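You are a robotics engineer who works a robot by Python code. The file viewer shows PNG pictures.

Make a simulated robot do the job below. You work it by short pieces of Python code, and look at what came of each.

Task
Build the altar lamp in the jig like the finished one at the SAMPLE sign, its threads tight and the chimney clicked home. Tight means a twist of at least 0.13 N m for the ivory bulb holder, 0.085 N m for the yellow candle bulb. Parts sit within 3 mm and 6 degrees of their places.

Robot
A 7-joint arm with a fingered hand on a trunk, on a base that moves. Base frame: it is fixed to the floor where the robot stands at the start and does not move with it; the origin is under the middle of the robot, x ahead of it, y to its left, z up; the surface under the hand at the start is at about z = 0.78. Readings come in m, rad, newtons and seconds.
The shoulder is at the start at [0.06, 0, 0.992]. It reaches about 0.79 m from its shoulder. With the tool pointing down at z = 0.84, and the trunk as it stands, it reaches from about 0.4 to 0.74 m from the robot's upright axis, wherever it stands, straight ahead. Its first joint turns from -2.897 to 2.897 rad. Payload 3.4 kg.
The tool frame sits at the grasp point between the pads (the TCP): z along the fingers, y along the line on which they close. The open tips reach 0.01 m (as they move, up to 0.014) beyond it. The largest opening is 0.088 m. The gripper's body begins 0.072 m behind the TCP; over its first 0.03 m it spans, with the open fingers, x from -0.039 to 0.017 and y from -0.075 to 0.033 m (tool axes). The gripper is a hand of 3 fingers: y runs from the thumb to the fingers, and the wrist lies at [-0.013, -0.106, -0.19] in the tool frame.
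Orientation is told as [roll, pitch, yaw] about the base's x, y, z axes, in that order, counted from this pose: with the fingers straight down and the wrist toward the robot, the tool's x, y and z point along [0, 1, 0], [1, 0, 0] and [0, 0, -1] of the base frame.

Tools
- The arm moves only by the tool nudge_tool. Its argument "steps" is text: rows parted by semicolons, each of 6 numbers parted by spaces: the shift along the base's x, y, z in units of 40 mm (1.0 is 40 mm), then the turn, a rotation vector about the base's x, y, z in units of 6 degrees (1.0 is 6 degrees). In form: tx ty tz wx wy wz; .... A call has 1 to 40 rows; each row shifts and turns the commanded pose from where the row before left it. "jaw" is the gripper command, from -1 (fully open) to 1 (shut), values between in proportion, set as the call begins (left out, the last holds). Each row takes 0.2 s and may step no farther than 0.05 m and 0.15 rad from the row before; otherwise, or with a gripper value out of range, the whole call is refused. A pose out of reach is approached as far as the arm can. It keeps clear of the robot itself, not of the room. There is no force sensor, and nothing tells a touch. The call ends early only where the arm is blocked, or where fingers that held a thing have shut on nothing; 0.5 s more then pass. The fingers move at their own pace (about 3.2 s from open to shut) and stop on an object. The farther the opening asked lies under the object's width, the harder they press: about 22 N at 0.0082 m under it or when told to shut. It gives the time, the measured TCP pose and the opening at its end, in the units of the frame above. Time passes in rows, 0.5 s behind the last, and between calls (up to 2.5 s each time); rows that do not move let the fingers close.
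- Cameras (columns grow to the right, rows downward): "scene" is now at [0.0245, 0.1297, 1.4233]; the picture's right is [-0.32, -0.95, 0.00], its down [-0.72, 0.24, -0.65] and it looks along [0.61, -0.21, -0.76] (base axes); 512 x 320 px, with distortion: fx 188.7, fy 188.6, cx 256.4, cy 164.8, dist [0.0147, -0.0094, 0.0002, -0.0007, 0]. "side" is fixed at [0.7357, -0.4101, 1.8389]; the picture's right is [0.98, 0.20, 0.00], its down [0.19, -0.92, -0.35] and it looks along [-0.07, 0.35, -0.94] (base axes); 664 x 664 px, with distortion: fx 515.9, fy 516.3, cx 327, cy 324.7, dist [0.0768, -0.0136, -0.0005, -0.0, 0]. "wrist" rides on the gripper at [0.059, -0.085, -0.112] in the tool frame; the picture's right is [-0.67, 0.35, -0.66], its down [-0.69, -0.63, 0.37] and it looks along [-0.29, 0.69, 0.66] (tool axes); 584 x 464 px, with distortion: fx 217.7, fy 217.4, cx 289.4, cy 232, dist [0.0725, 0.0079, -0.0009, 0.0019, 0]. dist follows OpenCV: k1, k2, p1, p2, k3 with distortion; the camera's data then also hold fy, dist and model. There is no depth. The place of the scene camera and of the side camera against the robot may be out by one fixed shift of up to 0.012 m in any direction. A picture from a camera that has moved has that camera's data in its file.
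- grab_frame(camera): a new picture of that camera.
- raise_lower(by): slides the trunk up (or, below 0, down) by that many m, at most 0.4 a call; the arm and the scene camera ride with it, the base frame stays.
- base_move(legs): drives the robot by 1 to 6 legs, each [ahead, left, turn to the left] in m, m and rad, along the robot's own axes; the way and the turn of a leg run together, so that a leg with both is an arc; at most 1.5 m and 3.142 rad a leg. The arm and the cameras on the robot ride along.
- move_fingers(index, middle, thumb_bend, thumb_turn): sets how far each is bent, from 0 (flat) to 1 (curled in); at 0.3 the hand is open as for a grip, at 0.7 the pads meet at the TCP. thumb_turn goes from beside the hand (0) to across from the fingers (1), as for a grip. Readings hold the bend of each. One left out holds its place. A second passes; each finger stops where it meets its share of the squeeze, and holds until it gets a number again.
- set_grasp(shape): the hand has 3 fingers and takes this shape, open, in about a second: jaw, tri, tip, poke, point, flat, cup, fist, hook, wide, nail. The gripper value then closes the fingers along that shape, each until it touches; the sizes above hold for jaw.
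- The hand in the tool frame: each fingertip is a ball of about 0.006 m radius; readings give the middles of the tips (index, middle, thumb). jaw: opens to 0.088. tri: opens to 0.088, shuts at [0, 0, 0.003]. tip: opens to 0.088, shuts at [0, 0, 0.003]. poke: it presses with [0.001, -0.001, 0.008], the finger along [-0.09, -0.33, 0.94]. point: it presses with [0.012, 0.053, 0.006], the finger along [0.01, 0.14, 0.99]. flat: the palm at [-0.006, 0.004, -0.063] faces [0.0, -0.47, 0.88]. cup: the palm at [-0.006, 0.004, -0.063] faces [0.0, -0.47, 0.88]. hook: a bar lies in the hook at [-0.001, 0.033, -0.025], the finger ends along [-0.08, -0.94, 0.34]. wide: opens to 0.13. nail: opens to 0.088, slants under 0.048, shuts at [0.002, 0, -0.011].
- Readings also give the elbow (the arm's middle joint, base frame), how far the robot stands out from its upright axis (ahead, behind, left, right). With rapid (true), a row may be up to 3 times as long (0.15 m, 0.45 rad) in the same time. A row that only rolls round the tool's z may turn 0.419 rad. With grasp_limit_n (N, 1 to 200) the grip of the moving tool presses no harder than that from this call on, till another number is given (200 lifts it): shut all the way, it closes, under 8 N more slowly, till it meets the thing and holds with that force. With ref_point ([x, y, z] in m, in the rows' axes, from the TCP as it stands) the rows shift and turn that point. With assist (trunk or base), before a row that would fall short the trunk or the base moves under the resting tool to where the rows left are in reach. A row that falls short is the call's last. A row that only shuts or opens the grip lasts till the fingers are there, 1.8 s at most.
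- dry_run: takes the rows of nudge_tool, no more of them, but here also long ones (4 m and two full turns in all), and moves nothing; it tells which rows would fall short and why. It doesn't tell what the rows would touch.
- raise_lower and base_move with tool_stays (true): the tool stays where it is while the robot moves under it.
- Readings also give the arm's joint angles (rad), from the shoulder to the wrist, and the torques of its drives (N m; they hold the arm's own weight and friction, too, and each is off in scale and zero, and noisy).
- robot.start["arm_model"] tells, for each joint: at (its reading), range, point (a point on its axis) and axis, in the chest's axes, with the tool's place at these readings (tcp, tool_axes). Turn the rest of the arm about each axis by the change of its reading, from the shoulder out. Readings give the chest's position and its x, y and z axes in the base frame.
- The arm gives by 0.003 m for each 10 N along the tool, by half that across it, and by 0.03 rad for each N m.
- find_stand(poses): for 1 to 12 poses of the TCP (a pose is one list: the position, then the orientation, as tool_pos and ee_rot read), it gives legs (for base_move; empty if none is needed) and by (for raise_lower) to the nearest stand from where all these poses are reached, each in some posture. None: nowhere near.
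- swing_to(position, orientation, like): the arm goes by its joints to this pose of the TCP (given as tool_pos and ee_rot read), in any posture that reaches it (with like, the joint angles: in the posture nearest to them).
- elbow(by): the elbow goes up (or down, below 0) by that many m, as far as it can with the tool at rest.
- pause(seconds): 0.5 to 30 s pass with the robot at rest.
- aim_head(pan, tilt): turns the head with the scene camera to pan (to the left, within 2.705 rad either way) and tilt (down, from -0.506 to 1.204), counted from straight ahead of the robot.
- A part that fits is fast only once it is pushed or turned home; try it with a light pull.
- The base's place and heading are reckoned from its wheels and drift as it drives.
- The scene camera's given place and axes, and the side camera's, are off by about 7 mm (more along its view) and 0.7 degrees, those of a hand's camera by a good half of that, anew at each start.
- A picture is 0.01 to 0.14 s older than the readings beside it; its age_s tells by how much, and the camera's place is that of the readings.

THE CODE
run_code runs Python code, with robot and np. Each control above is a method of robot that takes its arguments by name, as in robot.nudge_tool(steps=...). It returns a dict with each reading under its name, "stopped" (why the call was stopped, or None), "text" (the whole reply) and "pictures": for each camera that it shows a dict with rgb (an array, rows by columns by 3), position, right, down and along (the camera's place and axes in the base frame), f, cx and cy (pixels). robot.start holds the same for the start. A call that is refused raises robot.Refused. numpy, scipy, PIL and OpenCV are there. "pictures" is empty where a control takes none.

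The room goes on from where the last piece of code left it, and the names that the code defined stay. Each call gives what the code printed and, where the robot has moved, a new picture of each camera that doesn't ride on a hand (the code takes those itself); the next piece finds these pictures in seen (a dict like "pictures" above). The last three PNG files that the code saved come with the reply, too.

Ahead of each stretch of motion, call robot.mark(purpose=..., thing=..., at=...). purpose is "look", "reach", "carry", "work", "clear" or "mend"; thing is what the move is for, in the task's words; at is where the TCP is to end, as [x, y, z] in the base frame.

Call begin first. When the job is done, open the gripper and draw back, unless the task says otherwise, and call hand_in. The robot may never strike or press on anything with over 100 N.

Request:
begin()

```text
The code runs in /workdir/runs/start0.
time_s: 0.0
tool_pos: [0.3294, -0.2216, 1.1064]
ee_rot: [0.0, -0.002, -0.001]
opening: 0.0878
shape: jaw
bend: [0.3, 0.3, 0.3, 0.97]
fingertips: [[0.0059, 0.0491, 0.0022], [-0.0088, 0.0503, 0.0031], [0.0003, -0.0497, 0.0008]]
joint angles: [0.618, -0.232, -0.281, 1.763, 0.461, 1.211, -0.984]
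joint torques: [0.04, -3.76, 0.83, -4.88, 0.46, -0.17, 0.04]
elbow: [0.0295, 0.008, 1.2533]
trunk travel left (down, up): [-0.465, 0.125]
robot x, y, heading: [-0.0003, 0.004, -0.001]
stands out: [0.393, 0.245, 0.239, 0.283]
chest position: [-0.0013, -0.0005, 0.9924]
chest axes: [[1.0, 0.0, 0.0007], [0.0, 1.0, -0.0003], [-0.0007, 0.0003, 1.0]]
head pan, tilt: [-0.323, 0.869]
at 0 s; pictures: scene, side
```

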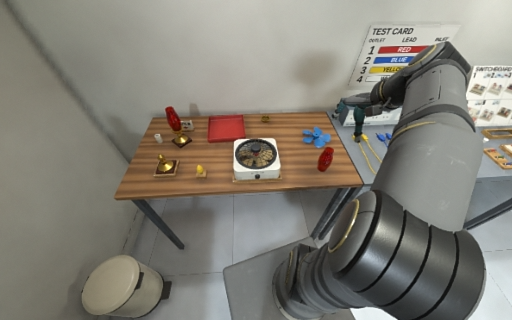

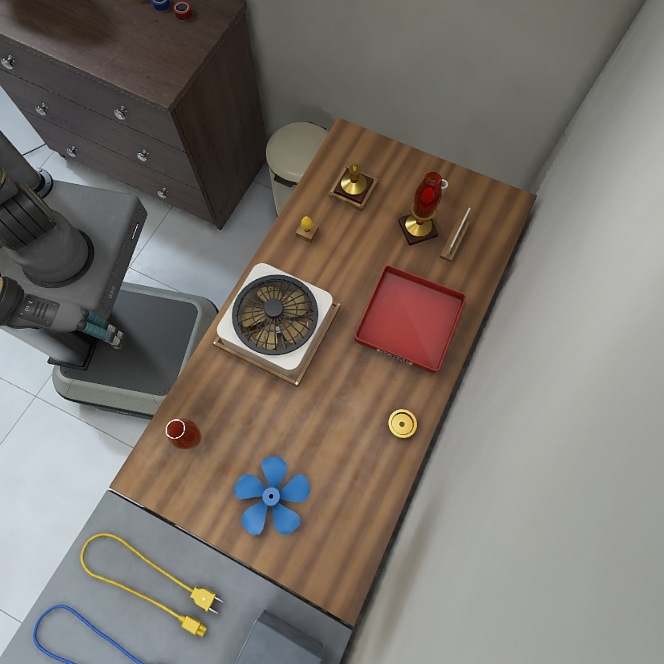

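```python
import numpy as np, cv2
from PIL import Image
S=robot.start
print(S.keys())
print(S['arm_model'])
for k,p in S['pictures'].items():
    print(k,{a:b for a,b in p.items() if a!='rgb'})
def crop(p,box,sc,name):
    im=Image.fromarray(p['rgb'] if isinstance(p,dict) else p).crop(box)
    im=im.resize((int(im.width*sc),int(im.height*sc)),Image.LANCZOS); im.save(name)
crop(S['pictures']['side'],(280,140,500,280),5,'a.png')
crop(S['pictures']['scene'],(110,90,370,210),5,'b.png')
w=robot.grab_frame(camera='wrist')
print(w['text'])
Image.fromarray(w['pictures']['wrist']['rgb']).save('c.png')
```

```text
dict_keys(['stopped', 'text', 'time_s', 'tool_pos', 'ee_rot', 'opening', 'shape', 'bend', 'fingertips', 'joint angles', 'joint torques', 'elbow', 'trunk travel left (down, up)', 'robot x, y, heading', 'stands out', 'chest position', 'chest axes', 'head pan, tilt', 'pictures', 'arm_model'])
{'at': [0.61767, -0.23143, -0.28152, 1.76191, 0.46129, 1.21143, -0.98367], 'range': [[-2.86234, 2.86234], [-1.46608, 2.05949], [-2.56563, 2.56563], [0.03491, 2.56563], [-2.86234, 2.86234], [-2.00713, 2.00713], [-3.00197, 3.00197]], 'point': [[0.0606, -0.0002, -0.1532], [0.0607, -0.0003, 0.0003], [0.0462, 0.0101, 0.0764], [0.0328, 0.0079, 0.2613], [0.0927, -0.0701, 0.2985], [0.2249, -0.2346, 0.305], [0.267, -0.2346, 0.2491]], 'axis': [[-0.0007, 0.0003, -1.0], [0.5791, 0.8152, -0.0002], [-0.1863, 0.1326, 0.9735], [0.7768, 0.6265, 0.0633], [0.6259, -0.7793, 0.0307], [0.6651, 0.554, 0.5007], [0.6013, 0.0002, -0.799]], 'slides': [False, False, False, False, False, False, False], 'tcp': [0.3307, -0.2219, 0.1151], 'tool_axes': [[-0.0001, 1.0, 0.0002], [1.0, 0.0001, -0.0007], [-0.0007, 0.0002, -1.0]]}
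scene {'position': array([0.0245, 0.1297, 1.4233]), 'right': array([-0.3172, -0.9483,  0.    ]), 'down': array([-0.7236,  0.242 , -0.6464]), 'along': array([ 0.613 , -0.2051, -0.763 ]), 'f': 188.7, 'cx': 256.4, 'cy': 164.8, 'fy': 188.6, 'dist': array([ 0.0147, -0.0094,  0.0002, -0.0007,  0.    ]), 'model': 'radial', 'age_s': 0.031}
wrist {'position': array([ 0.2441, -0.1615,  1.219 ]), 'right': array([ 0.3473, -0.6683,  0.6579]), 'down': array([-0.6286, -0.6864, -0.3656]), 'along': array([ 0.6959, -0.2865, -0.6585]), 'f': 217.7, 'cx': 289.4, 'cy': 232.0, 'fy': 217.4, 'dist': array([ 0.0725,  0.0079, -0.0009,  0.0019,  0.    ]), 'model': 'radial', 'age_s': 0.037}
side {'position': array([ 0.7357, -0.4101,  1.8389]), 'right': array([0.9799, 0.1997, 0.    ]), 'down': array([ 0.1869, -0.9168, -0.353 ]), 'along': array([-0.0705,  0.3459, -0.9356]), 'f': 515.9, 'cx': 327.0, 'cy': 324.7, 'fy': 516.3, 'dist': array([ 0.0768, -0.0136, -0.0005, -0.    ,  0.    ]), 'model': 'radial', 'age_s': 0.082}
taken
at 0 s; pictures: a.png, b.png, c.png
```

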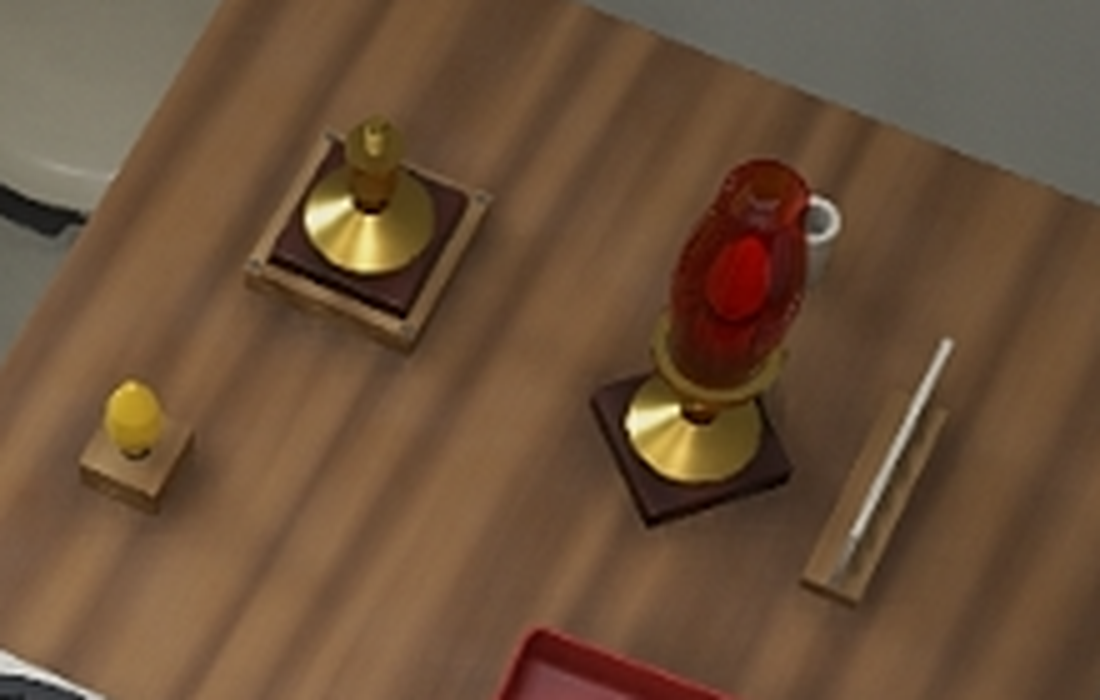

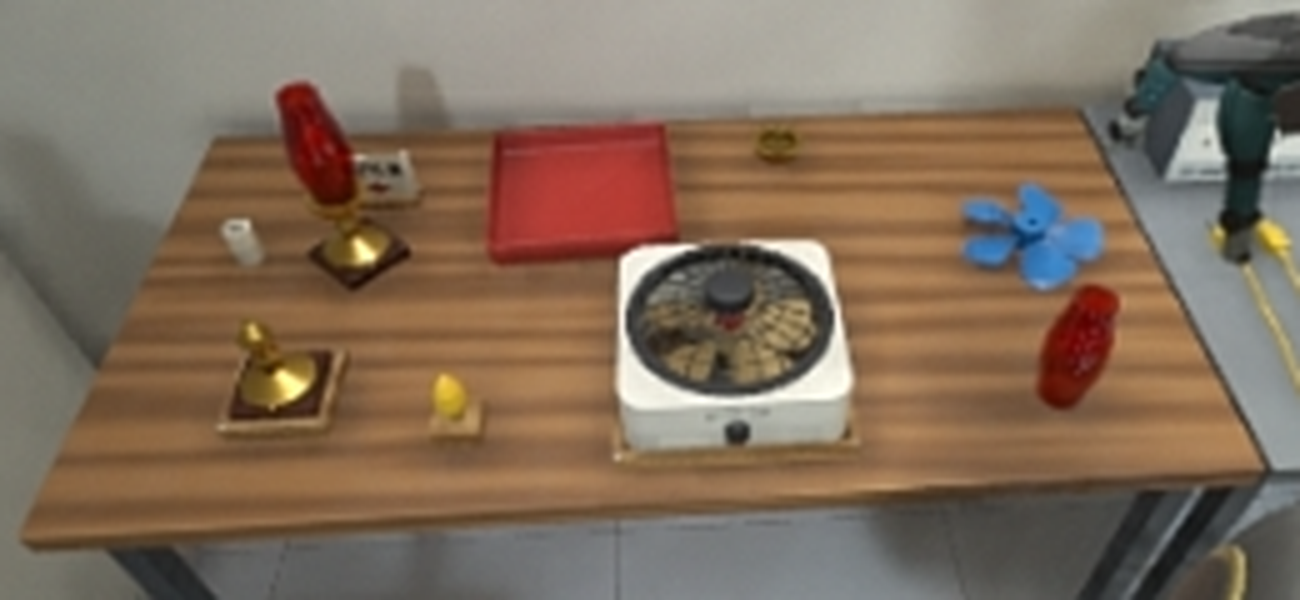

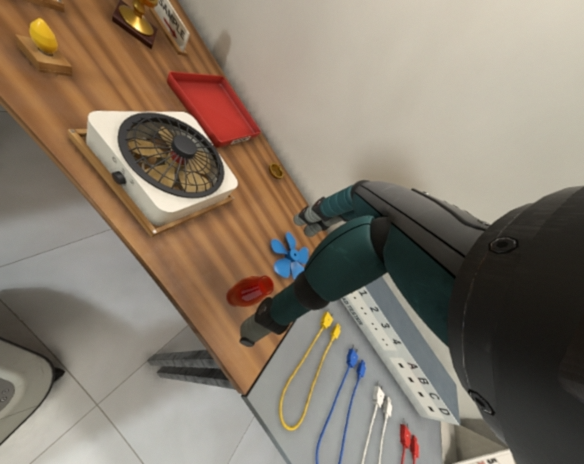

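```python
from scipy.spatial.transform import Rotation as Rot
np.set_printoptions(precision=4,suppress=True,linewidth=150)
def K(p): return np.array([[p['f'],0,p['cx']],[0,p['fy'],p['cy']],[0,0,1]])
def Rc(p):
    M=np.array([p['right'],p['down'],p['along']]).T
    u,s,vt=np.linalg.svd(M); return u@vt
def ray(p,uv):
    n=cv2.undistortPointsIter(np.array([[uv]],float),K(p),np.array(p['dist']),None,None,(3,100,1e-10))[0,0]
    d=Rc(p)@np.array([n[0],n[1],1]); return d/np.linalg.norm(d)
def onz(p,uv,z):
    d=ray(p,uv); o=np.array(p['position']); return o+d*(z-o[2])/d[2]
def proj(p,X):
    X=np.atleast_2d(np.array(X,float)); Y=(X-p['position'])@Rc(p)
    return cv2.projectPoints(Y,np.zeros(3),np.zeros(3),K(p),np.array(p['dist']))[0][:,0]
def tri(obs):
    A=np.zeros((3,3));b=np.zeros(3)
    for p,uv in obs:
        d=ray(p,uv);M=np.eye(3)-np.outer(d,d);A+=M;b+=M@p['position']
    X=np.linalg.solve(A,b)
    return X,[np.round(proj(p,X)[0]-uv,1) for p,uv in obs]
def avg(cam,n=8):
    ps=[robot.grab_frame(camera=cam)['pictures'][cam] for i in range(n)]
    p=dict(ps[-1]); p['rgb']=np.clip(np.mean([q['rgb'].astype(float) for q in ps],0)+.5,0,255).astype(np.uint8)
    for k in ('position','right','down','along'): p[k]=np.mean([q[k] for q in ps],0)
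    return p
def zoom(p,box,sc,name=None,grid=10,gamma=1.0,marks=None,lines=None):
    rgb=p['rgb']
    x0,y0,x1,y1=box
    M=np.array([[sc,0,-(x0-.5)*sc-.5],[0,sc,-(y0-.5)*sc-.5]],float)
    im=cv2.warpAffine(rgb,M,(int((x1-x0)*sc),int((y1-y0)*sc)),flags=cv2.INTER_CUBIC)
    if gamma!=1: im=(255*(im/255.)**gamma).astype(np.uint8)
    im=np.ascontiguousarray(im)
    T=lambda u,v:(int(round((u-x0+.5)*sc-.5)),int(round((v-y0+.5)*sc-.5)))
    if grid:
        for u in range(-(-x0//grid)*grid,x1,grid):
            a=T(u,y0)[0]; cv2.line(im,(a,0),(a,8),(0,255,255),1); cv2.putText(im,str(u),(a-12,20),0,.4,(0,255,255),1)
            for v in range(-(-y0//grid)*grid,y1,grid): cv2.circle(im,T(u,v),1,(0,255,255),-1)
        for v in range(-(-y0//grid)*grid,y1,grid):
            a=T(x0,v)[1]; cv2.line(im,(0,a),(8,a),(0,255,255),1); cv2.putText(im,str(v),(10,a+4),0,.4,(0,255,255),1)
    if marks is not None:
        for u,v in marks: cv2.drawMarker(im,T(u,v),(0,255,0),cv2.MARKER_CROSS,9,1)
    if lines is not None:
        for L in lines:
            cv2.polylines(im,[np.array([T(u,v) for u,v in L],np.int32)],False,(0,255,0),1,cv2.LINE_AA)
    if name: Image.fromarray(im).save(name)
    return im
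r=robot.grab_frame(camera='side'); print(r.keys(), r.get('time_s'))
side0=avg('side'); scene0=avg('scene'); wrist0=avg('wrist')
zoom(side0,(290,150,480,270),6,'a.png')
a=zoom(side0,(375,395,435,455),10);b=zoom(side0,(155,405,215,465),10)
Image.fromarray(np.hstack([a,b])).save('b.png')
zoom(scene0,(145,100,225,185),11,'c.png')
```

```text
dict_keys(['stopped', 'text', 'taken', 'pictures']) None
at 0 s; pictures: a.png, b.png, c.png
```

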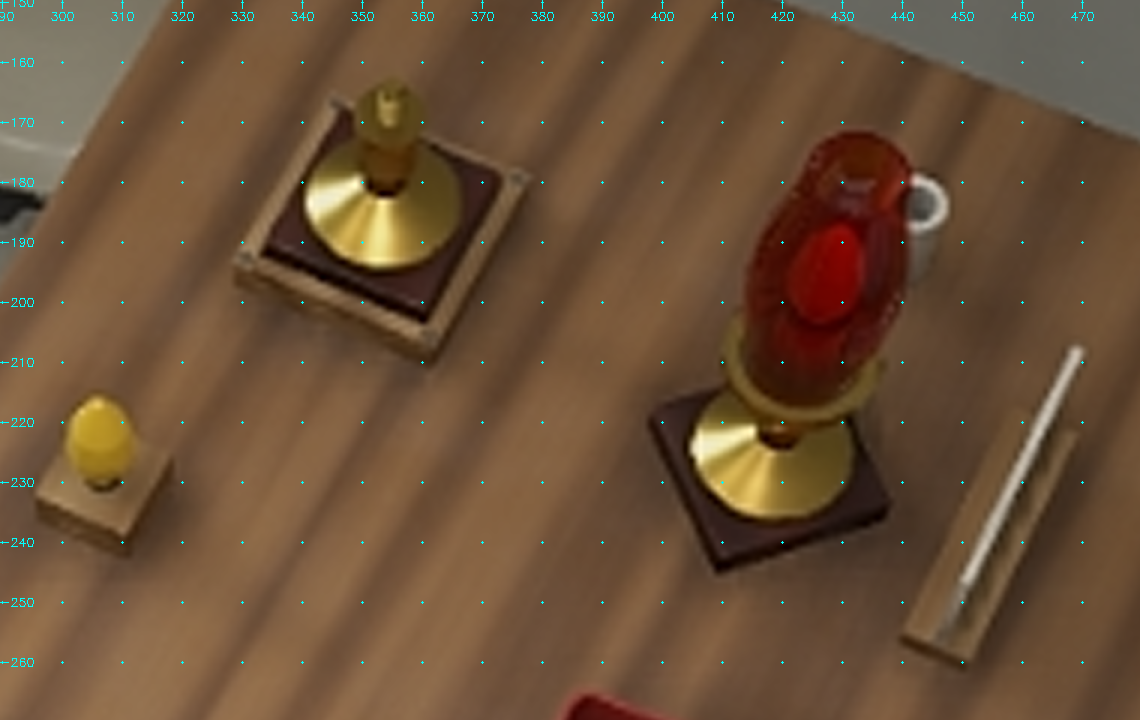

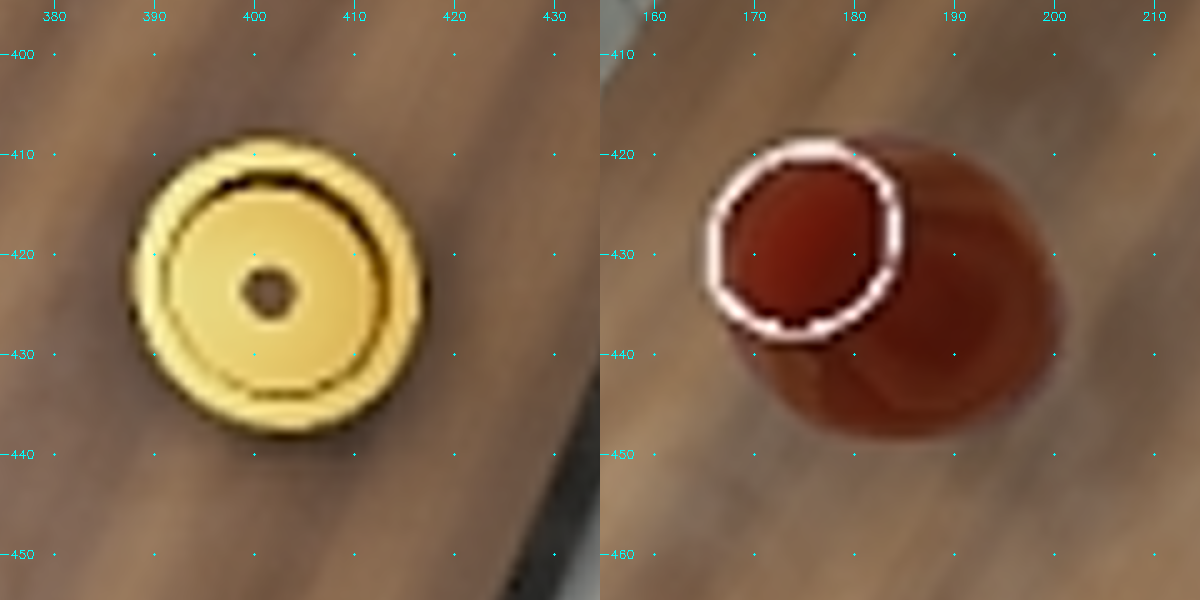

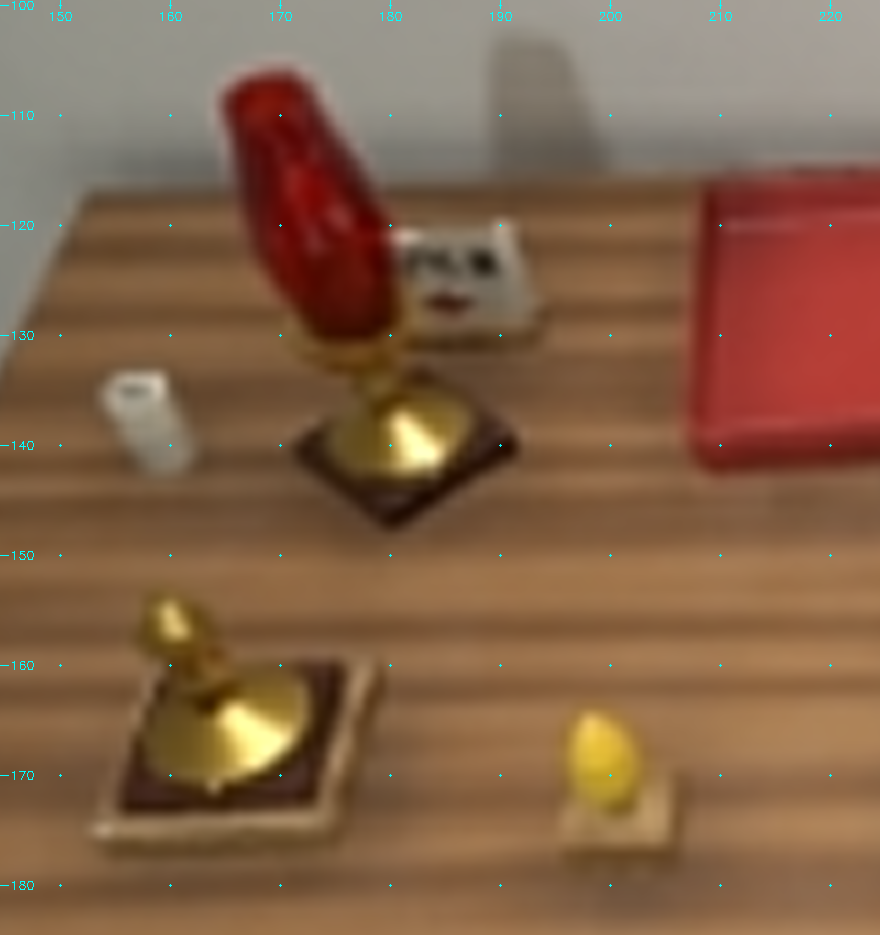

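```python
zoom(scene0,(225,105,375,195),8,'a.png')
zoom(wrist0,(0,0,200,150),6,'b.png')
zoom(wrist0,(200,140,340,410),4,'c.png')
pts={
'stud':[(side0,(354.7,165.5)),(scene0,(159.5,154.3))],
'holder_top':[(side0,(442.8,183.3)),(scene0,(156.7,135))],
'bulb_top':[(side0,(306,216.5)),(scene0,(198,164.5))],
'sample_top':[(side0,(432.8,178.5)),(scene0,(168.5,108))],
'sampleC':[(side0,(409.7,244.8)),(scene0,(191.5,140.5))],
'tableFL':[(side0,(338,118.5)),(scene0,(114.5,197.5))],
'tableBL':[(side0,(537,195)),(scene0,(152.7,117))],
'tableFR':[(side0,(109,488)),(scene0,(363,184))],
'tableBR':[(side0,(354,627)),(scene0,(326,111.5))],
'gal':[(side0,(402.3,423.2)),(scene0,(265.3,118))],
'chim_top':[(side0,(175,428.7)),(scene0,(329.5,149.5))],
}
for k,o in pts.items(): print(k,*tri(o))
```

```text
stud [0.647  0.3342 0.8695] [array([-0.3,  0.7]), array([-0.4, -0.2])]
holder_top [0.8532 0.3683 0.8119] [array([-0.5,  1. ]), array([-0.5, -0.2])]
bulb_top [0.5636 0.197  0.8476] [array([-0.3,  0.6]), array([-0.3, -0.1])]
sample_top [0.8151 0.2617 0.9638] [array([-0.3,  0.6]), array([-0.3, -0.1])]
sampleC [0.8043 0.216  0.7736] [array([-0.3,  0.5]), array([-0.3, -0.1])]
tableFL [0.5694 0.541  0.7696] [array([-0.5,  1.4]), array([-1. , -0.3])]
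tableBL [1.0814 0.407  0.7713] [array([-0.6,  1.2]), array([-0.6, -0.3])]
tableFR [ 0.3082 -0.4321  0.772 ] [array([-0.1,  0. ]), array([-0., -0.])]
tableBR [ 0.8157 -0.5706  0.7683] [array([-1.,  1.]), array([-0.4, -0.1])]
gal [ 0.8488 -0.1989  0.7843] [array([ 0., -0.]), array([0., 0.])]
chim_top [ 0.435  -0.3121  0.8922] [array([-0.2,  0.2]), array([-0.1, -0. ])]
at 0 s; pictures: a.png, b.png, c.png
```

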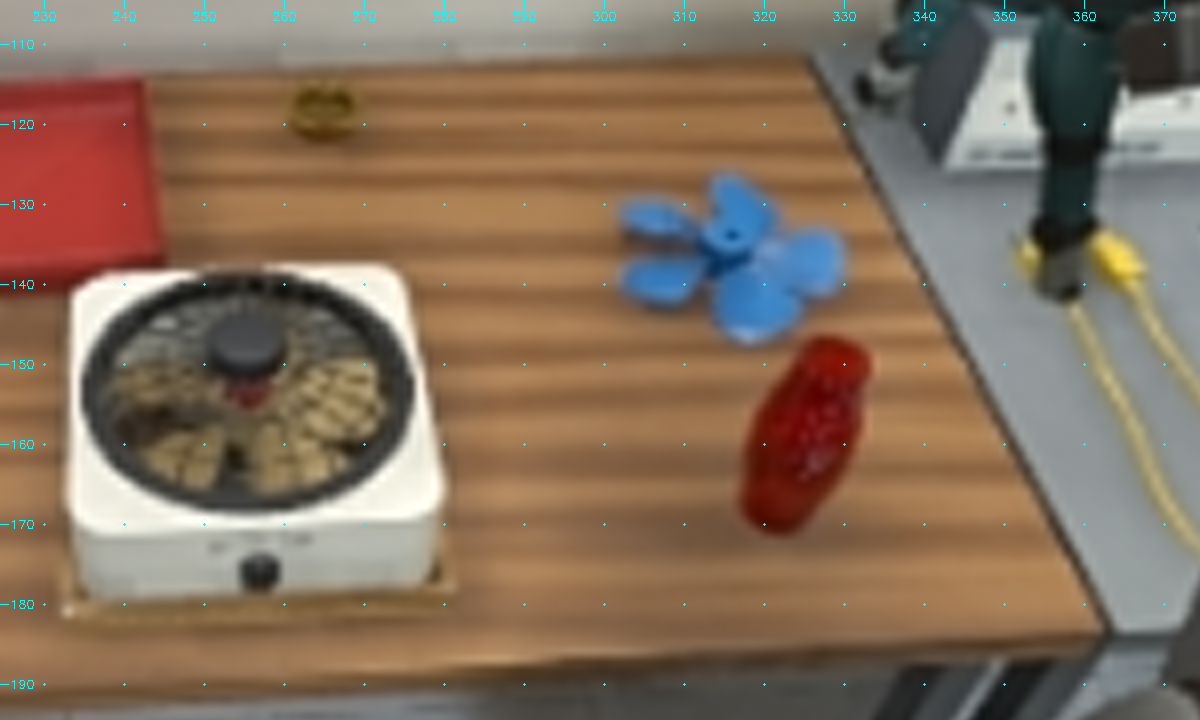

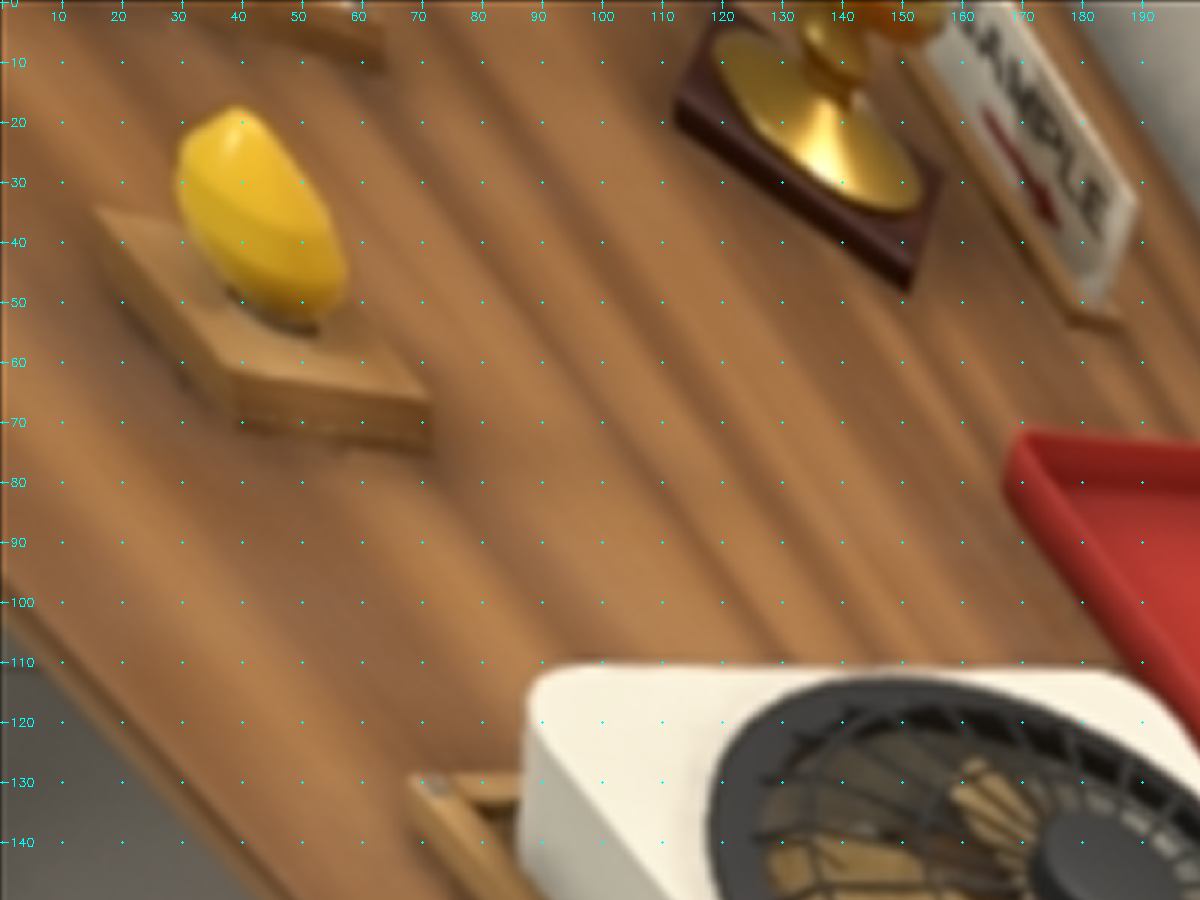

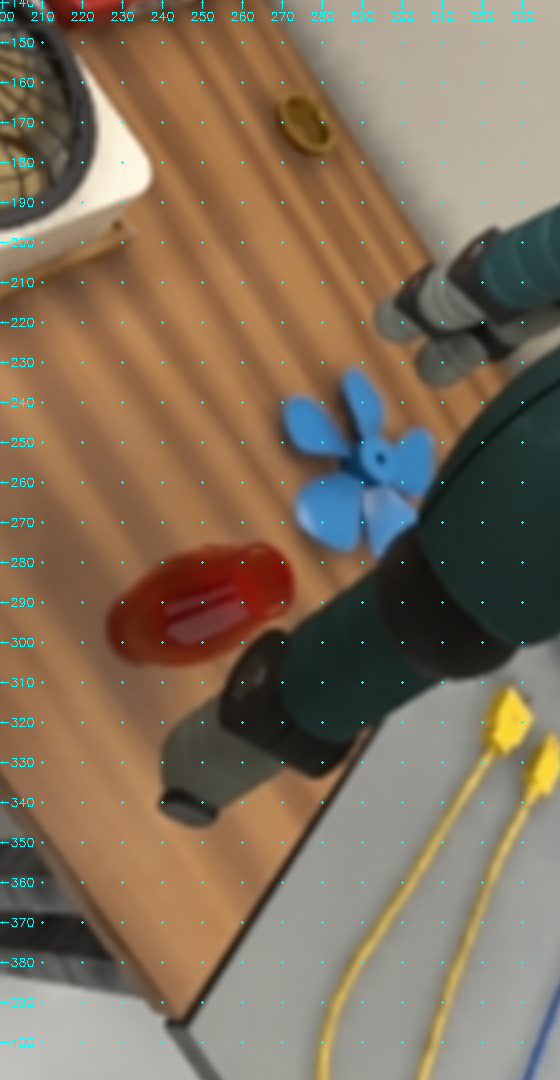

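```python
zoom(side0,(0,120,240,430),4,'a.png',grid=20,gamma=0.7)
zoom(scene0,(90,150,512,320),3,'b.png',grid=20,gamma=0.8)
AM=S['arm_model']
q0=np.array(AM['at']);QP=np.array(AM['point']);QA=np.array(AM['axis']);QA/=np.linalg.norm(QA,axis=1)[:,None];QR=np.array(AM['range'])
R0=np.array([[0,1,0],[1,0,0],[0,0,-1.]]).T
def fk(q,full=False):
    R=np.eye(3);t=np.zeros(3);P=[];A=[]
    for i in range(7):
        P.append(R@QP[i]+t);A.append(R@QA[i])
        Ri=Rot.from_rotvec(QA[i]*(q[i]-q0[i])).as_matrix()
        t=R@(QP[i]-Ri@QP[i])+t;R=R@Ri
    p=R@np.array(AM['tcp'])+t;Rt=R@np.array(AM['tool_axes']).T
    return (p,Rt,np.array(P),np.array(A)) if full else (p,Rt)
def Rt(rpy): return Rot.from_euler('xyz',rpy).as_matrix()@R0
print(fk(np.zeros(7),True))
poses=[[0.849,-0.199,0.79,0,0,-0.4],[0.853,0.368,0.80,0,0,0.4],[0.564,0.197,0.82,0,0,0.5],[0.435,-0.312,0.87,0,0,-0.8],
[0.647,0.334,0.89,0,0,1.7],[0.647,0.334,0.89,0,0,-0.8],[0.647,0.334,1.08,0,0,0.3]]
print(robot.find_stand(poses=poses)['text'])
```

```text
(array([0.091 , 0.0122, 0.7866]), array([[-0.0001, -0.7981,  0.6025],
       [ 1.    , -0.0002, -0.0001],
       [ 0.0002,  0.6025,  0.7981]]), array([[ 0.0606, -0.0002, -0.1532],
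       [ 0.0607, -0.0003,  0.0003],
       [ 0.0608, -0.0002,  0.0785],
       [ 0.0952, -0.0004,  0.2606],
       [ 0.061 , -0.0004,  0.3601],
       [ 0.0612, -0.0004,  0.5712],
       [ 0.0613, -0.0004,  0.6412]]), array([[-0.0007,  0.0003, -1.    ],
       [-0.    ,  1.    ,  0.0003],
       [ 0.0007, -0.0002,  1.    ],
       [-0.    ,  1.    ,  0.0002],
       [ 0.0008, -0.0003,  1.    ],
       [-0.    ,  1.    ,  0.0002],
       [ 0.0008, -0.0003,  1.    ]]))
legs: [[0.45, -0.075, 0.0]]
by: -0.1
at 0 s; pictures: scene, side, a.png, b.png
```

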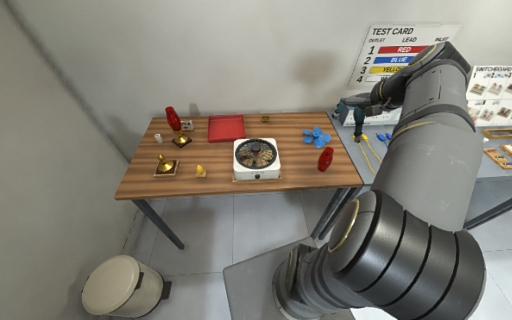

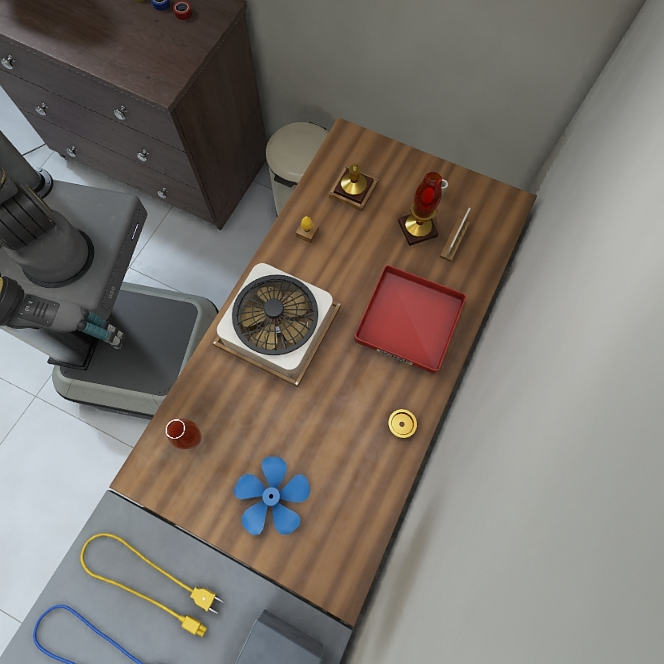

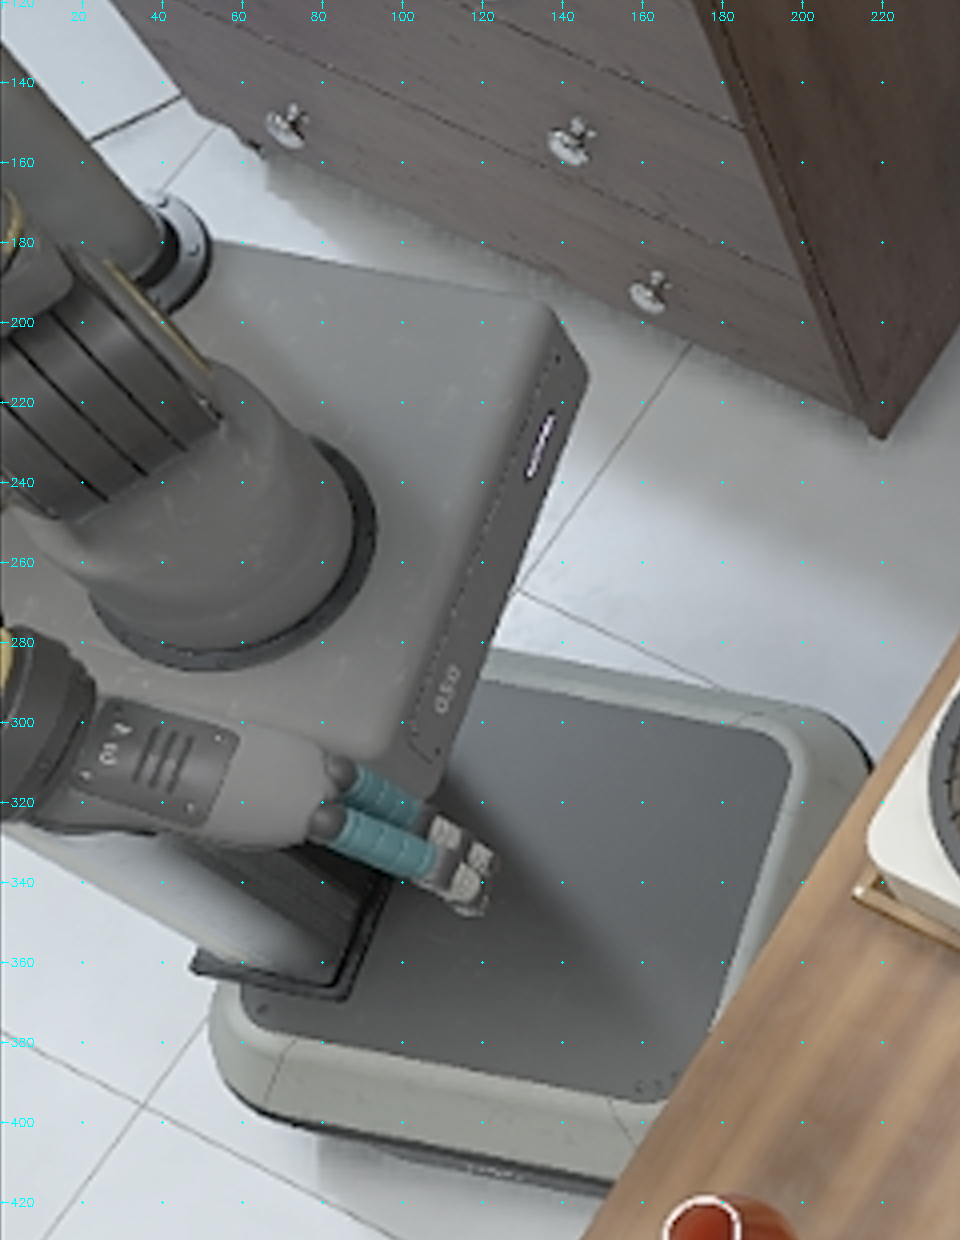

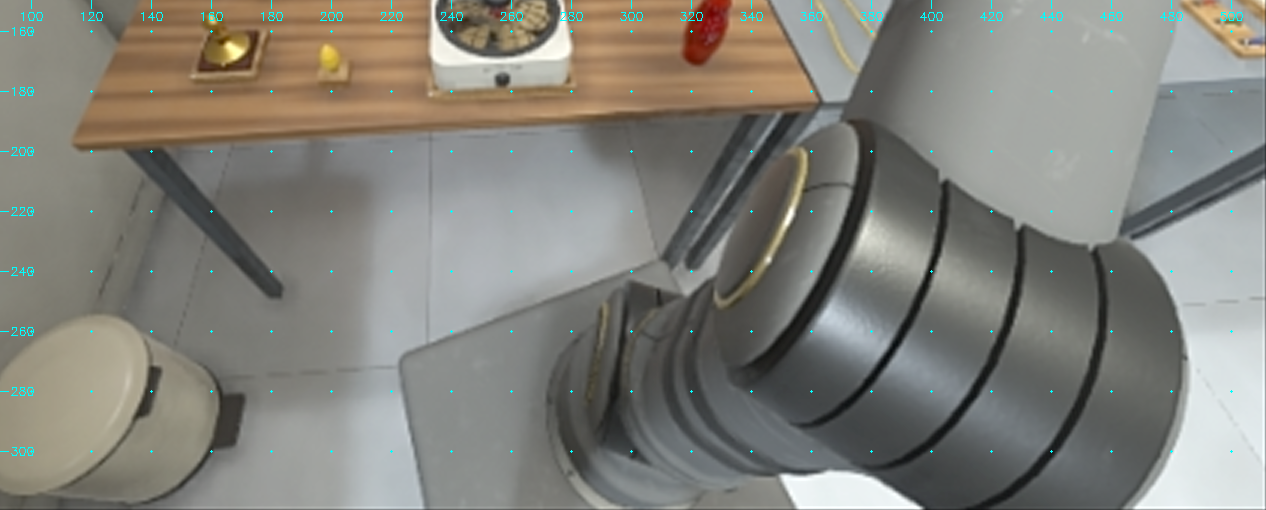

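```python
print('plat FL',tri([(side0,(138,195)),(scene0,(223,268))]))
print('plat FR',tri([(side0,(95,309)),(scene0,(312,236))]))
print('legL',onz(scene0,(181,248),0),'legR',onz(scene0,(314,238),0))
print('bin',onz(scene0,(166,290),0.02),onz(scene0,(110,285),0.35), onz(side0,(300,153),0.35))
print('base corner',onz(side0,(215,305),0.15),onz(side0,(60,395),0.15))
print('dresser',onz(side0,(220,229),0),onz(side0,(267,163),0),onz(side0,(55,152),0))
print('fan knob',tri([(side0,(273.5,306.5)),(scene0,(255.5,147.5)),(wrist0,(183,146))]))
print('chim',tri([(side0,(175,428.7)),(scene0,(329.5,149.5)),(wrist0,(265.5,284))]))
print('gal',tri([(side0,(402.3,423.2)),(scene0,(265.3,118)),(wrist0,(276,170))]))
print('bluefan',tri([(side0,(271,496)),(scene0,(316,133.7)),(wrist0,(294.5,254))]))
for nm,uv,z in [('gal',((387.7,423),(417,423)),0.787),('galin',((391,423),(413.5,423)),0.787),('hole',((398.8,424),(404.3,424)),0.777),('chimtop',((165,429),(185,429)),0.895),('chimw',((182,418),(184,449)),0.84),('bulb',((300.5,223),(312.3,223)),0.825),('holder',((438,183),(447.7,183)),0.815),('collar',((348.5,169),(360.5,169)),0.86)]:
    print(nm,np.linalg.norm(onz(side0,uv[0],z)-onz(side0,uv[1],z)))
```

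```text
plat FL (array([0.1733, 0.183 , 0.828 ]), [array([-1.2,  1.2]), array([-1.3, -0.4])])
plat FR (array([ 0.1738, -0.1007,  0.8253]), [array([-1.7,  0.9]), array([-1.2, -0.4])])
legL [ 0.5975  0.5078 -0.    ] legR [ 0.3565 -0.4326  0.    ]
bin [0.3628 0.6081 0.02  ] [0.3901 0.7508 0.35  ] [0.4032 0.7489 0.35  ]
base corner [0.2055 0.208  0.15  ] [-0.1969 -0.2004  0.15  ]
dresser [0.0874 0.5903 0.    ] [0.1981 0.9423 0.    ] [-0.6858  0.8039 -0.    ]
fan knob (array([ 0.5511, -0.0417,  0.884 ]), [array([-0.1,  0.6]), array([-0.2, -0.8]), array([-1.9,  0.6])])
chim (array([ 0.4379, -0.3109,  0.8962]), [array([ 0.9, -0.5]), array([-0.5, -1.2]), array([-1.4,  3.3])])
gal (array([ 0.8484, -0.1986,  0.7906]), [array([ 0.3, -0.8]), array([ 0. , -0.9]), array([-1. ,  1.3])])
bluefan (array([ 0.6248, -0.3857,  0.8066]), [array([ 1. , -0.9]), array([ 0.1, -1. ]), array([-1.2,  1.7])])
gal 0.0591652739676309
galin 0.045435581027784576
hole 0.011205166208776558
chimtop 0.03562253386946678
chimw 0.05888356608805502
bulb 0.026675033598975037
holder 0.02253251483723315
collar 0.027223744045846533
at 0 s; pictures: none, as the robot has not moved
```

```python
def rows_from(P,Rs):
    out=[]
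    for i in range(1,len(P)):
        d=(np.array(P[i])-P[i-1])/0.04; w=Rot.from_matrix(Rs[i]@Rs[i-1].T).as_rotvec()/np.radians(6)
        out.append(' '.join('%.5f'%x for x in [*d,*w]))
    return '; '.join(out)
def Rz(a): return Rot.from_rotvec([0,0,a]).as_matrix()
hd=np.arctan2(-0.259,0.966)
def torob(X,st,dz): 
    o=Rz(hd)@np.array([st[0],st[1],dz]); return Rz(-hd)@(np.array(X)-o)
def dry(seq,st,dz):
    P=[np.array(S['tool_pos'])];Rs=[Rt(S['ee_rot'])]
    for X,y in seq: P.append(torob(X,st,dz));Rs.append(Rt([0,0,y]))
    return robot.dry_run(steps=rows_from(P,Rs))
G=np.array([0.849,-0.199,0.785]);H=np.array([0.853,0.368,0.805]);B=np.array([0.564,0.197,0.82]);C=np.array([0.437,-0.311,0.87]);ST=np.array([0.647,0.334,0.87])
up=lambda X,h:np.array(X)+[0,0,h]
for dz in (0,0.06,0.12):
    r=dry([(up(G,0.1),0),(G,0),(up(G,0.17),0),(up(ST,0.08),0.7),(ST,0.7),(up(ST,0.1),0.7),(up(H,0.17),0.3),(H,0.3),(up(H,0.17),0.3),(up(ST,0.1),0.7),(up(B,0.1),0.5),(B,0.5),(up(B,0.2),0.5),(up(C,0.15),-0.7),(C,-0.7)],(0.19,0.17),dz)
    print(dz,r['text'])
print(r.keys())
```

```text
0 would fall short: row 11, 12, 13 (row 11: joint 4 at its end (1 is at the shoulder); short by 0.014 m and 0.017 rad; another posture of the arm reaches the last pose; with assist the robot looks for a place from which the rows are in reach)
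fingertips at the last pose, as now bent (base frame): [[0.354, -0.385, 0.869], [0.346, -0.396, 0.868], [0.275, -0.325, 0.87]]
0.06 would fall short: row 11, 12, 13, 14, 15 (row 11: joint 4 at its end (1 is at the shoulder); short by 0.045 m and 0.052 rad; another posture of the arm reaches the last pose; with assist the robot looks for a place from which the rows are in reach)
fingertips at the last pose, as now bent (base frame): [[0.354, -0.385, 0.809], [0.346, -0.396, 0.808], [0.275, -0.325, 0.81]]
0.12 would fall short: row 11, 12, 13, 14, 15 (row 11: joint 4 at its end (1 is at the shoulder); short by 0.057 m and 0.07 rad; another posture of the arm reaches the last pose; with assist the robot looks for a place from which the rows are in reach)
fingertips at the last pose, as now bent (base frame): [[0.354, -0.385, 0.749], [0.346, -0.396, 0.748], [0.275, -0.325, 0.75]]
dict_keys(['stopped', 'text', 'would fall short', 'fingertips at the last pose, as now bent (base frame)', 'pictures'])
at 0 s; pictures: scene, side
```

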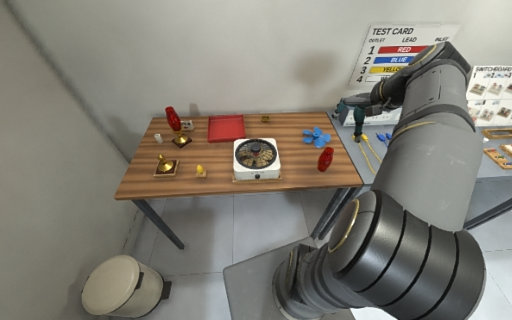

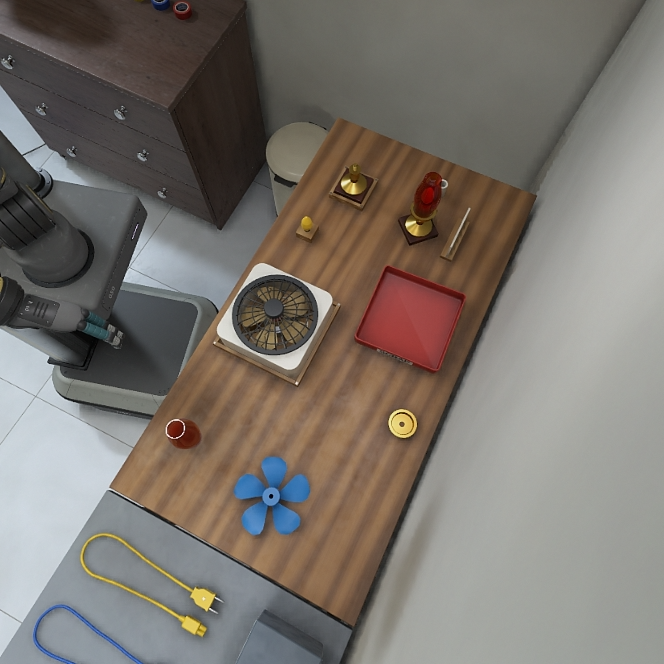

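```python
def yrange(X,st,dz):
    Xr=torob(X,st,dz);az=np.arctan2(Xr[1],Xr[0]-0.06)
    out=[]
    for s in (1,-1):
        ys=[az+s*0.2*i for i in range(0,20)]
        r=dry([(up(ST,0.15)+[0,-0.2,0],0.3)]+[(X,y) for y in ys],st,dz)
        out.append(str(r['would fall short'])[:170])
    return round(az,2),out
for st in [(0.19,0.17),(0.18,0.13)]:
  for dz in (0,0.06,0.12):
    for nm,X in [('st',up(ST,0.03)),('st2',up(ST,0.08)),('B',B),('H',H)]:
        a,o=yrange(X,st,dz);print(st,dz,nm,a);print('    +',o[0]);print('    -',o[1])
```

```text
(0.19, 0.17) 0 st 0.84
    + row 19, 20, 21 (row 19: joint 6, 7 at its end (1 is at the shoulder); short by 0.001 m and 0.157 rad; another posture of the arm reaches the last pose; with assist the ro
    - row 19, 20, 21 (row 19: joint 6, 7 at its end (1 is at the shoulder); short by 0.003 m and 0.209 rad; another posture of the arm reaches the last pose; with assist the ro
(0.19, 0.17) 0 st2 0.84
    + row 16, 17, 18, 19, 20, 21 (row 16: joint 6 at its end (1 is at the shoulder); short by 0.001 m and 0.192 rad; another posture of the arm reaches the last pose; with assi
    - row 16, 17, 18, 19, 20, 21 (row 16: joint 6 at its end (1 is at the shoulder); short by 0.001 m and 0.122 rad; another posture of the arm reaches the last pose; with assi
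(0.19, 0.17) 0 B 0.6
    + row 2, 3, 4, 5, 6 (row 2: joint 4 at its end (1 is at the shoulder); short by 0.085 m and 0.105 rad; another posture of the arm reaches the last pose; with assist the rob
    - row 2, 3, 4, 5, 6, 7, 8 (row 2: joint 4 at its end (1 is at the shoulder); short by 0.085 m and 0.105 rad; another posture of the arm reaches the last pose; with assist t
(0.19, 0.17) 0 H 0.7
    + row 7, 8, 9, 10, 11, 12, 13, 14, 15, 16, 17, 18, 19, 20, 21 (row 7: the arm is stretched; short by 0.002 m and 0.122 rad; no clear posture reaches the last pose from here
    - row 8, 9, 10, 11, 12, 13, 14, 15, 16, 17, 18, 19, 20, 21 (row 8: the arm is stretched; short by 0.001 m and 0.087 rad; no clear posture reaches the last pose from here; i
(0.19, 0.17) 0.06 st 0.84
    + row 20, 21 (row 20: joint 6, 7 at its end (1 is at the shoulder); short by 0.003 m and 0.052 rad; another posture of the arm reaches the last pose; with assist the robot 
    - row 20, 21 (row 20: joint 6, 7 at its end (1 is at the shoulder); short by 0.002 m and 0.192 rad; another posture of the arm reaches the last pose; with assist the robot 
(0.19, 0.17) 0.06 st2 0.84
    + row 19, 20, 21 (row 19: joint 6, 7 at its end (1 is at the shoulder); short by 0.002 m and 0.052 rad; another posture of the arm reaches the last pose; with assist the ro
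    - row 19, 20, 21 (row 19: joint 6, 7 at its end (1 is at the shoulder); short by 0.002 m and 0.157 rad; another posture of the arm reaches the last pose; with assist the ro
(0.19, 0.17) 0.06 B 0.6
    + row 2, 3, 4, 5, 6 (row 2: joint 4 at its end (1 is at the shoulder); short by 0.119 m and 0.157 rad; another posture of the arm reaches the last pose; with assist the rob
    - row 2, 3, 4, 5, 6, 7, 8 (row 2: joint 4 at its end (1 is at the shoulder); short by 0.119 m and 0.157 rad; another posture of the arm reaches the last pose; with assist t
(0.19, 0.17) 0.06 H 0.7
    + row 7, 8, 9, 10, 11, 12, 13, 14, 15, 16, 17, 18, 19, 20, 21 (row 7: the arm is stretched; short by 0.003 m and 0.157 rad; no clear posture reaches the last pose from here
    - row 8, 9, 10, 11, 12, 13, 14, 15, 16, 17, 18, 19, 20, 21 (row 8: the arm is stretched; short by 0.002 m and 0.122 rad; no clear posture reaches the last pose from here; i
Traceback (most recent call last):
  File "code7", line 13, in <module>
    a,o=yrange(X,st,dz);print(st,dz,nm,a);print('    +',o[0]);print('    -',o[1])
        ~~~~~~^^^^^^^^^
  File "code7", line 8, in yrange
    out.append(str(r['would fall short'])[:170])
                   ~^^^^^^^^^^^^^^^^^^^^
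KeyError: 'would fall short'
at 0 s; pictures: scene, side
```

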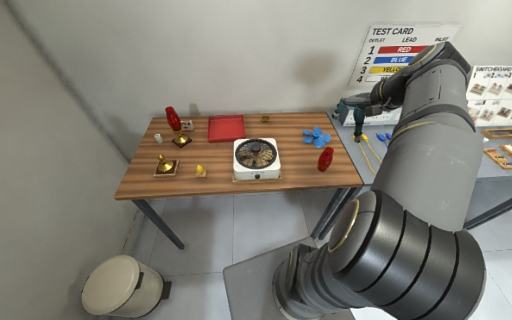

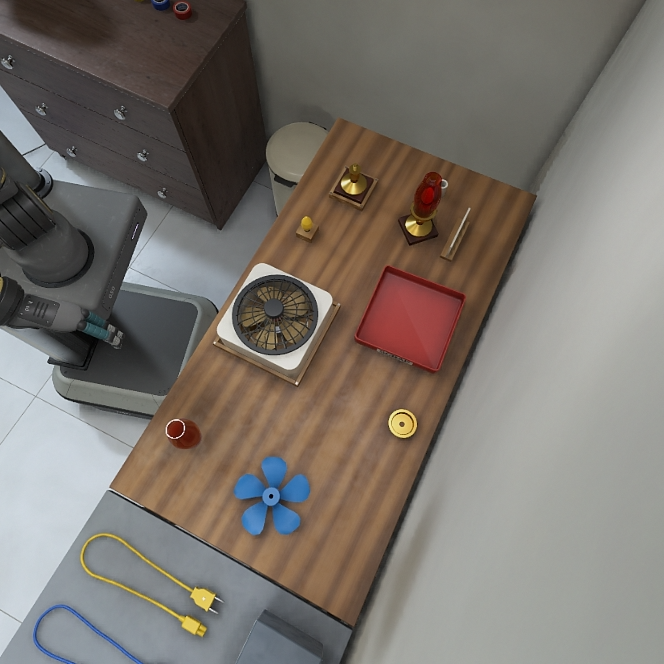

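```python
d=(Rz(hd)@np.array([0.188,0.18,0]))[:2]
V=np.array([[np.sin(hd),-(1-np.cos(hd))],[1-np.cos(hd),np.sin(hd)]])/hd
al=np.linalg.solve(V,d);print(d,al)
end=Rz(hd)@np.array(S['tool_pos'])+[d[0],d[1],0]
robot.mark(purpose='reach',thing='brass gallery of the altar lamp',at=[float(x) for x in end])
r=robot.base_move(legs=[[float(al[0]),float(al[1]),float(hd)]])
print(r['text'])
r=robot.aim_head(pan=0.0,tilt=0.9)
print(r['text'])
LOG=[]
def snap(name,r,cams=('wrist','side','scene'),n=6):
    e={'name':name,'r':{k:v for k,v in r.items() if k!='pictures'}}
    for c in cams: e[c]=avg(c,n)
    LOG.append(e);return e
e1=snap('stand',r)
zoom(e1['wrist'],(0,0,584,464),2,'a.png',grid=0)
zoom(e1['scene'],(130,60,430,240),4,'b.png',grid=20)
```

```text
[0.2282 0.1252] [0.2105 0.1543]
time_s: 2.1
tool_pos: [0.5, -0.1724, 1.1074]
ee_rot: [0.0, -0.003, -0.26]
opening: 0.0879
shape: jaw
bend: [0.3, 0.3, 0.3, 0.97]
fingertips: [[0.0059, 0.0491, 0.0022], [-0.0088, 0.0503, 0.0031], [0.0003, -0.0497, 0.0008]]
joint angles: [0.618, -0.232, -0.281, 1.763, 0.463, 1.211, -0.984]
joint torques: [-0.11, -3.87, 0.81, -4.75, 0.39, -0.28, 0.06]
elbow: [0.2725, 0.1255, 1.2527]
trunk travel left (down, up): [-0.465, 0.125]
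robot x, y, heading: [0.2404, 0.1262, -0.263]
stands out: [0.393, 0.278, 0.273, 0.283]
chest position: [0.2363, 0.1275, 0.9934]
chest axes: [[0.9663, -0.2574, 0.0006], [0.2574, 0.9663, -0.0004], [-0.0005, 0.0005, 1.0]]
head pan, tilt: [-0.323, 0.869]
time_s: 3.4
tool_pos: [0.4997, -0.1724, 1.1074]
ee_rot: [0.0, -0.003, -0.26]
opening: 0.0879
shape: jaw
bend: [0.3, 0.3, 0.3, 0.97]
fingertips: [[0.0059, 0.0491, 0.0022], [-0.0088, 0.0503, 0.0031], [0.0003, -0.0497, 0.0008]]
joint angles: [0.618, -0.232, -0.281, 1.763, 0.463, 1.211, -0.984]
joint torques: [-0.07, -3.88, 0.72, -4.85, 0.41, -0.19, 0.09]
elbow: [0.2725, 0.1255, 1.2527]
trunk travel left (down, up): [-0.465, 0.125]
robot x, y, heading: [0.2402, 0.1261, -0.263]
stands out: [0.393, 0.278, 0.273, 0.283]
chest position: [0.236, 0.1274, 0.9934]
chest axes: [[0.9664, -0.2571, 0.0007], [0.2571, 0.9664, -0.0003], [-0.0006, 0.0005, 1.0]]
head pan, tilt: [0.0, 0.901]
at 3 s; pictures: scene, side, a.png, b.png
```

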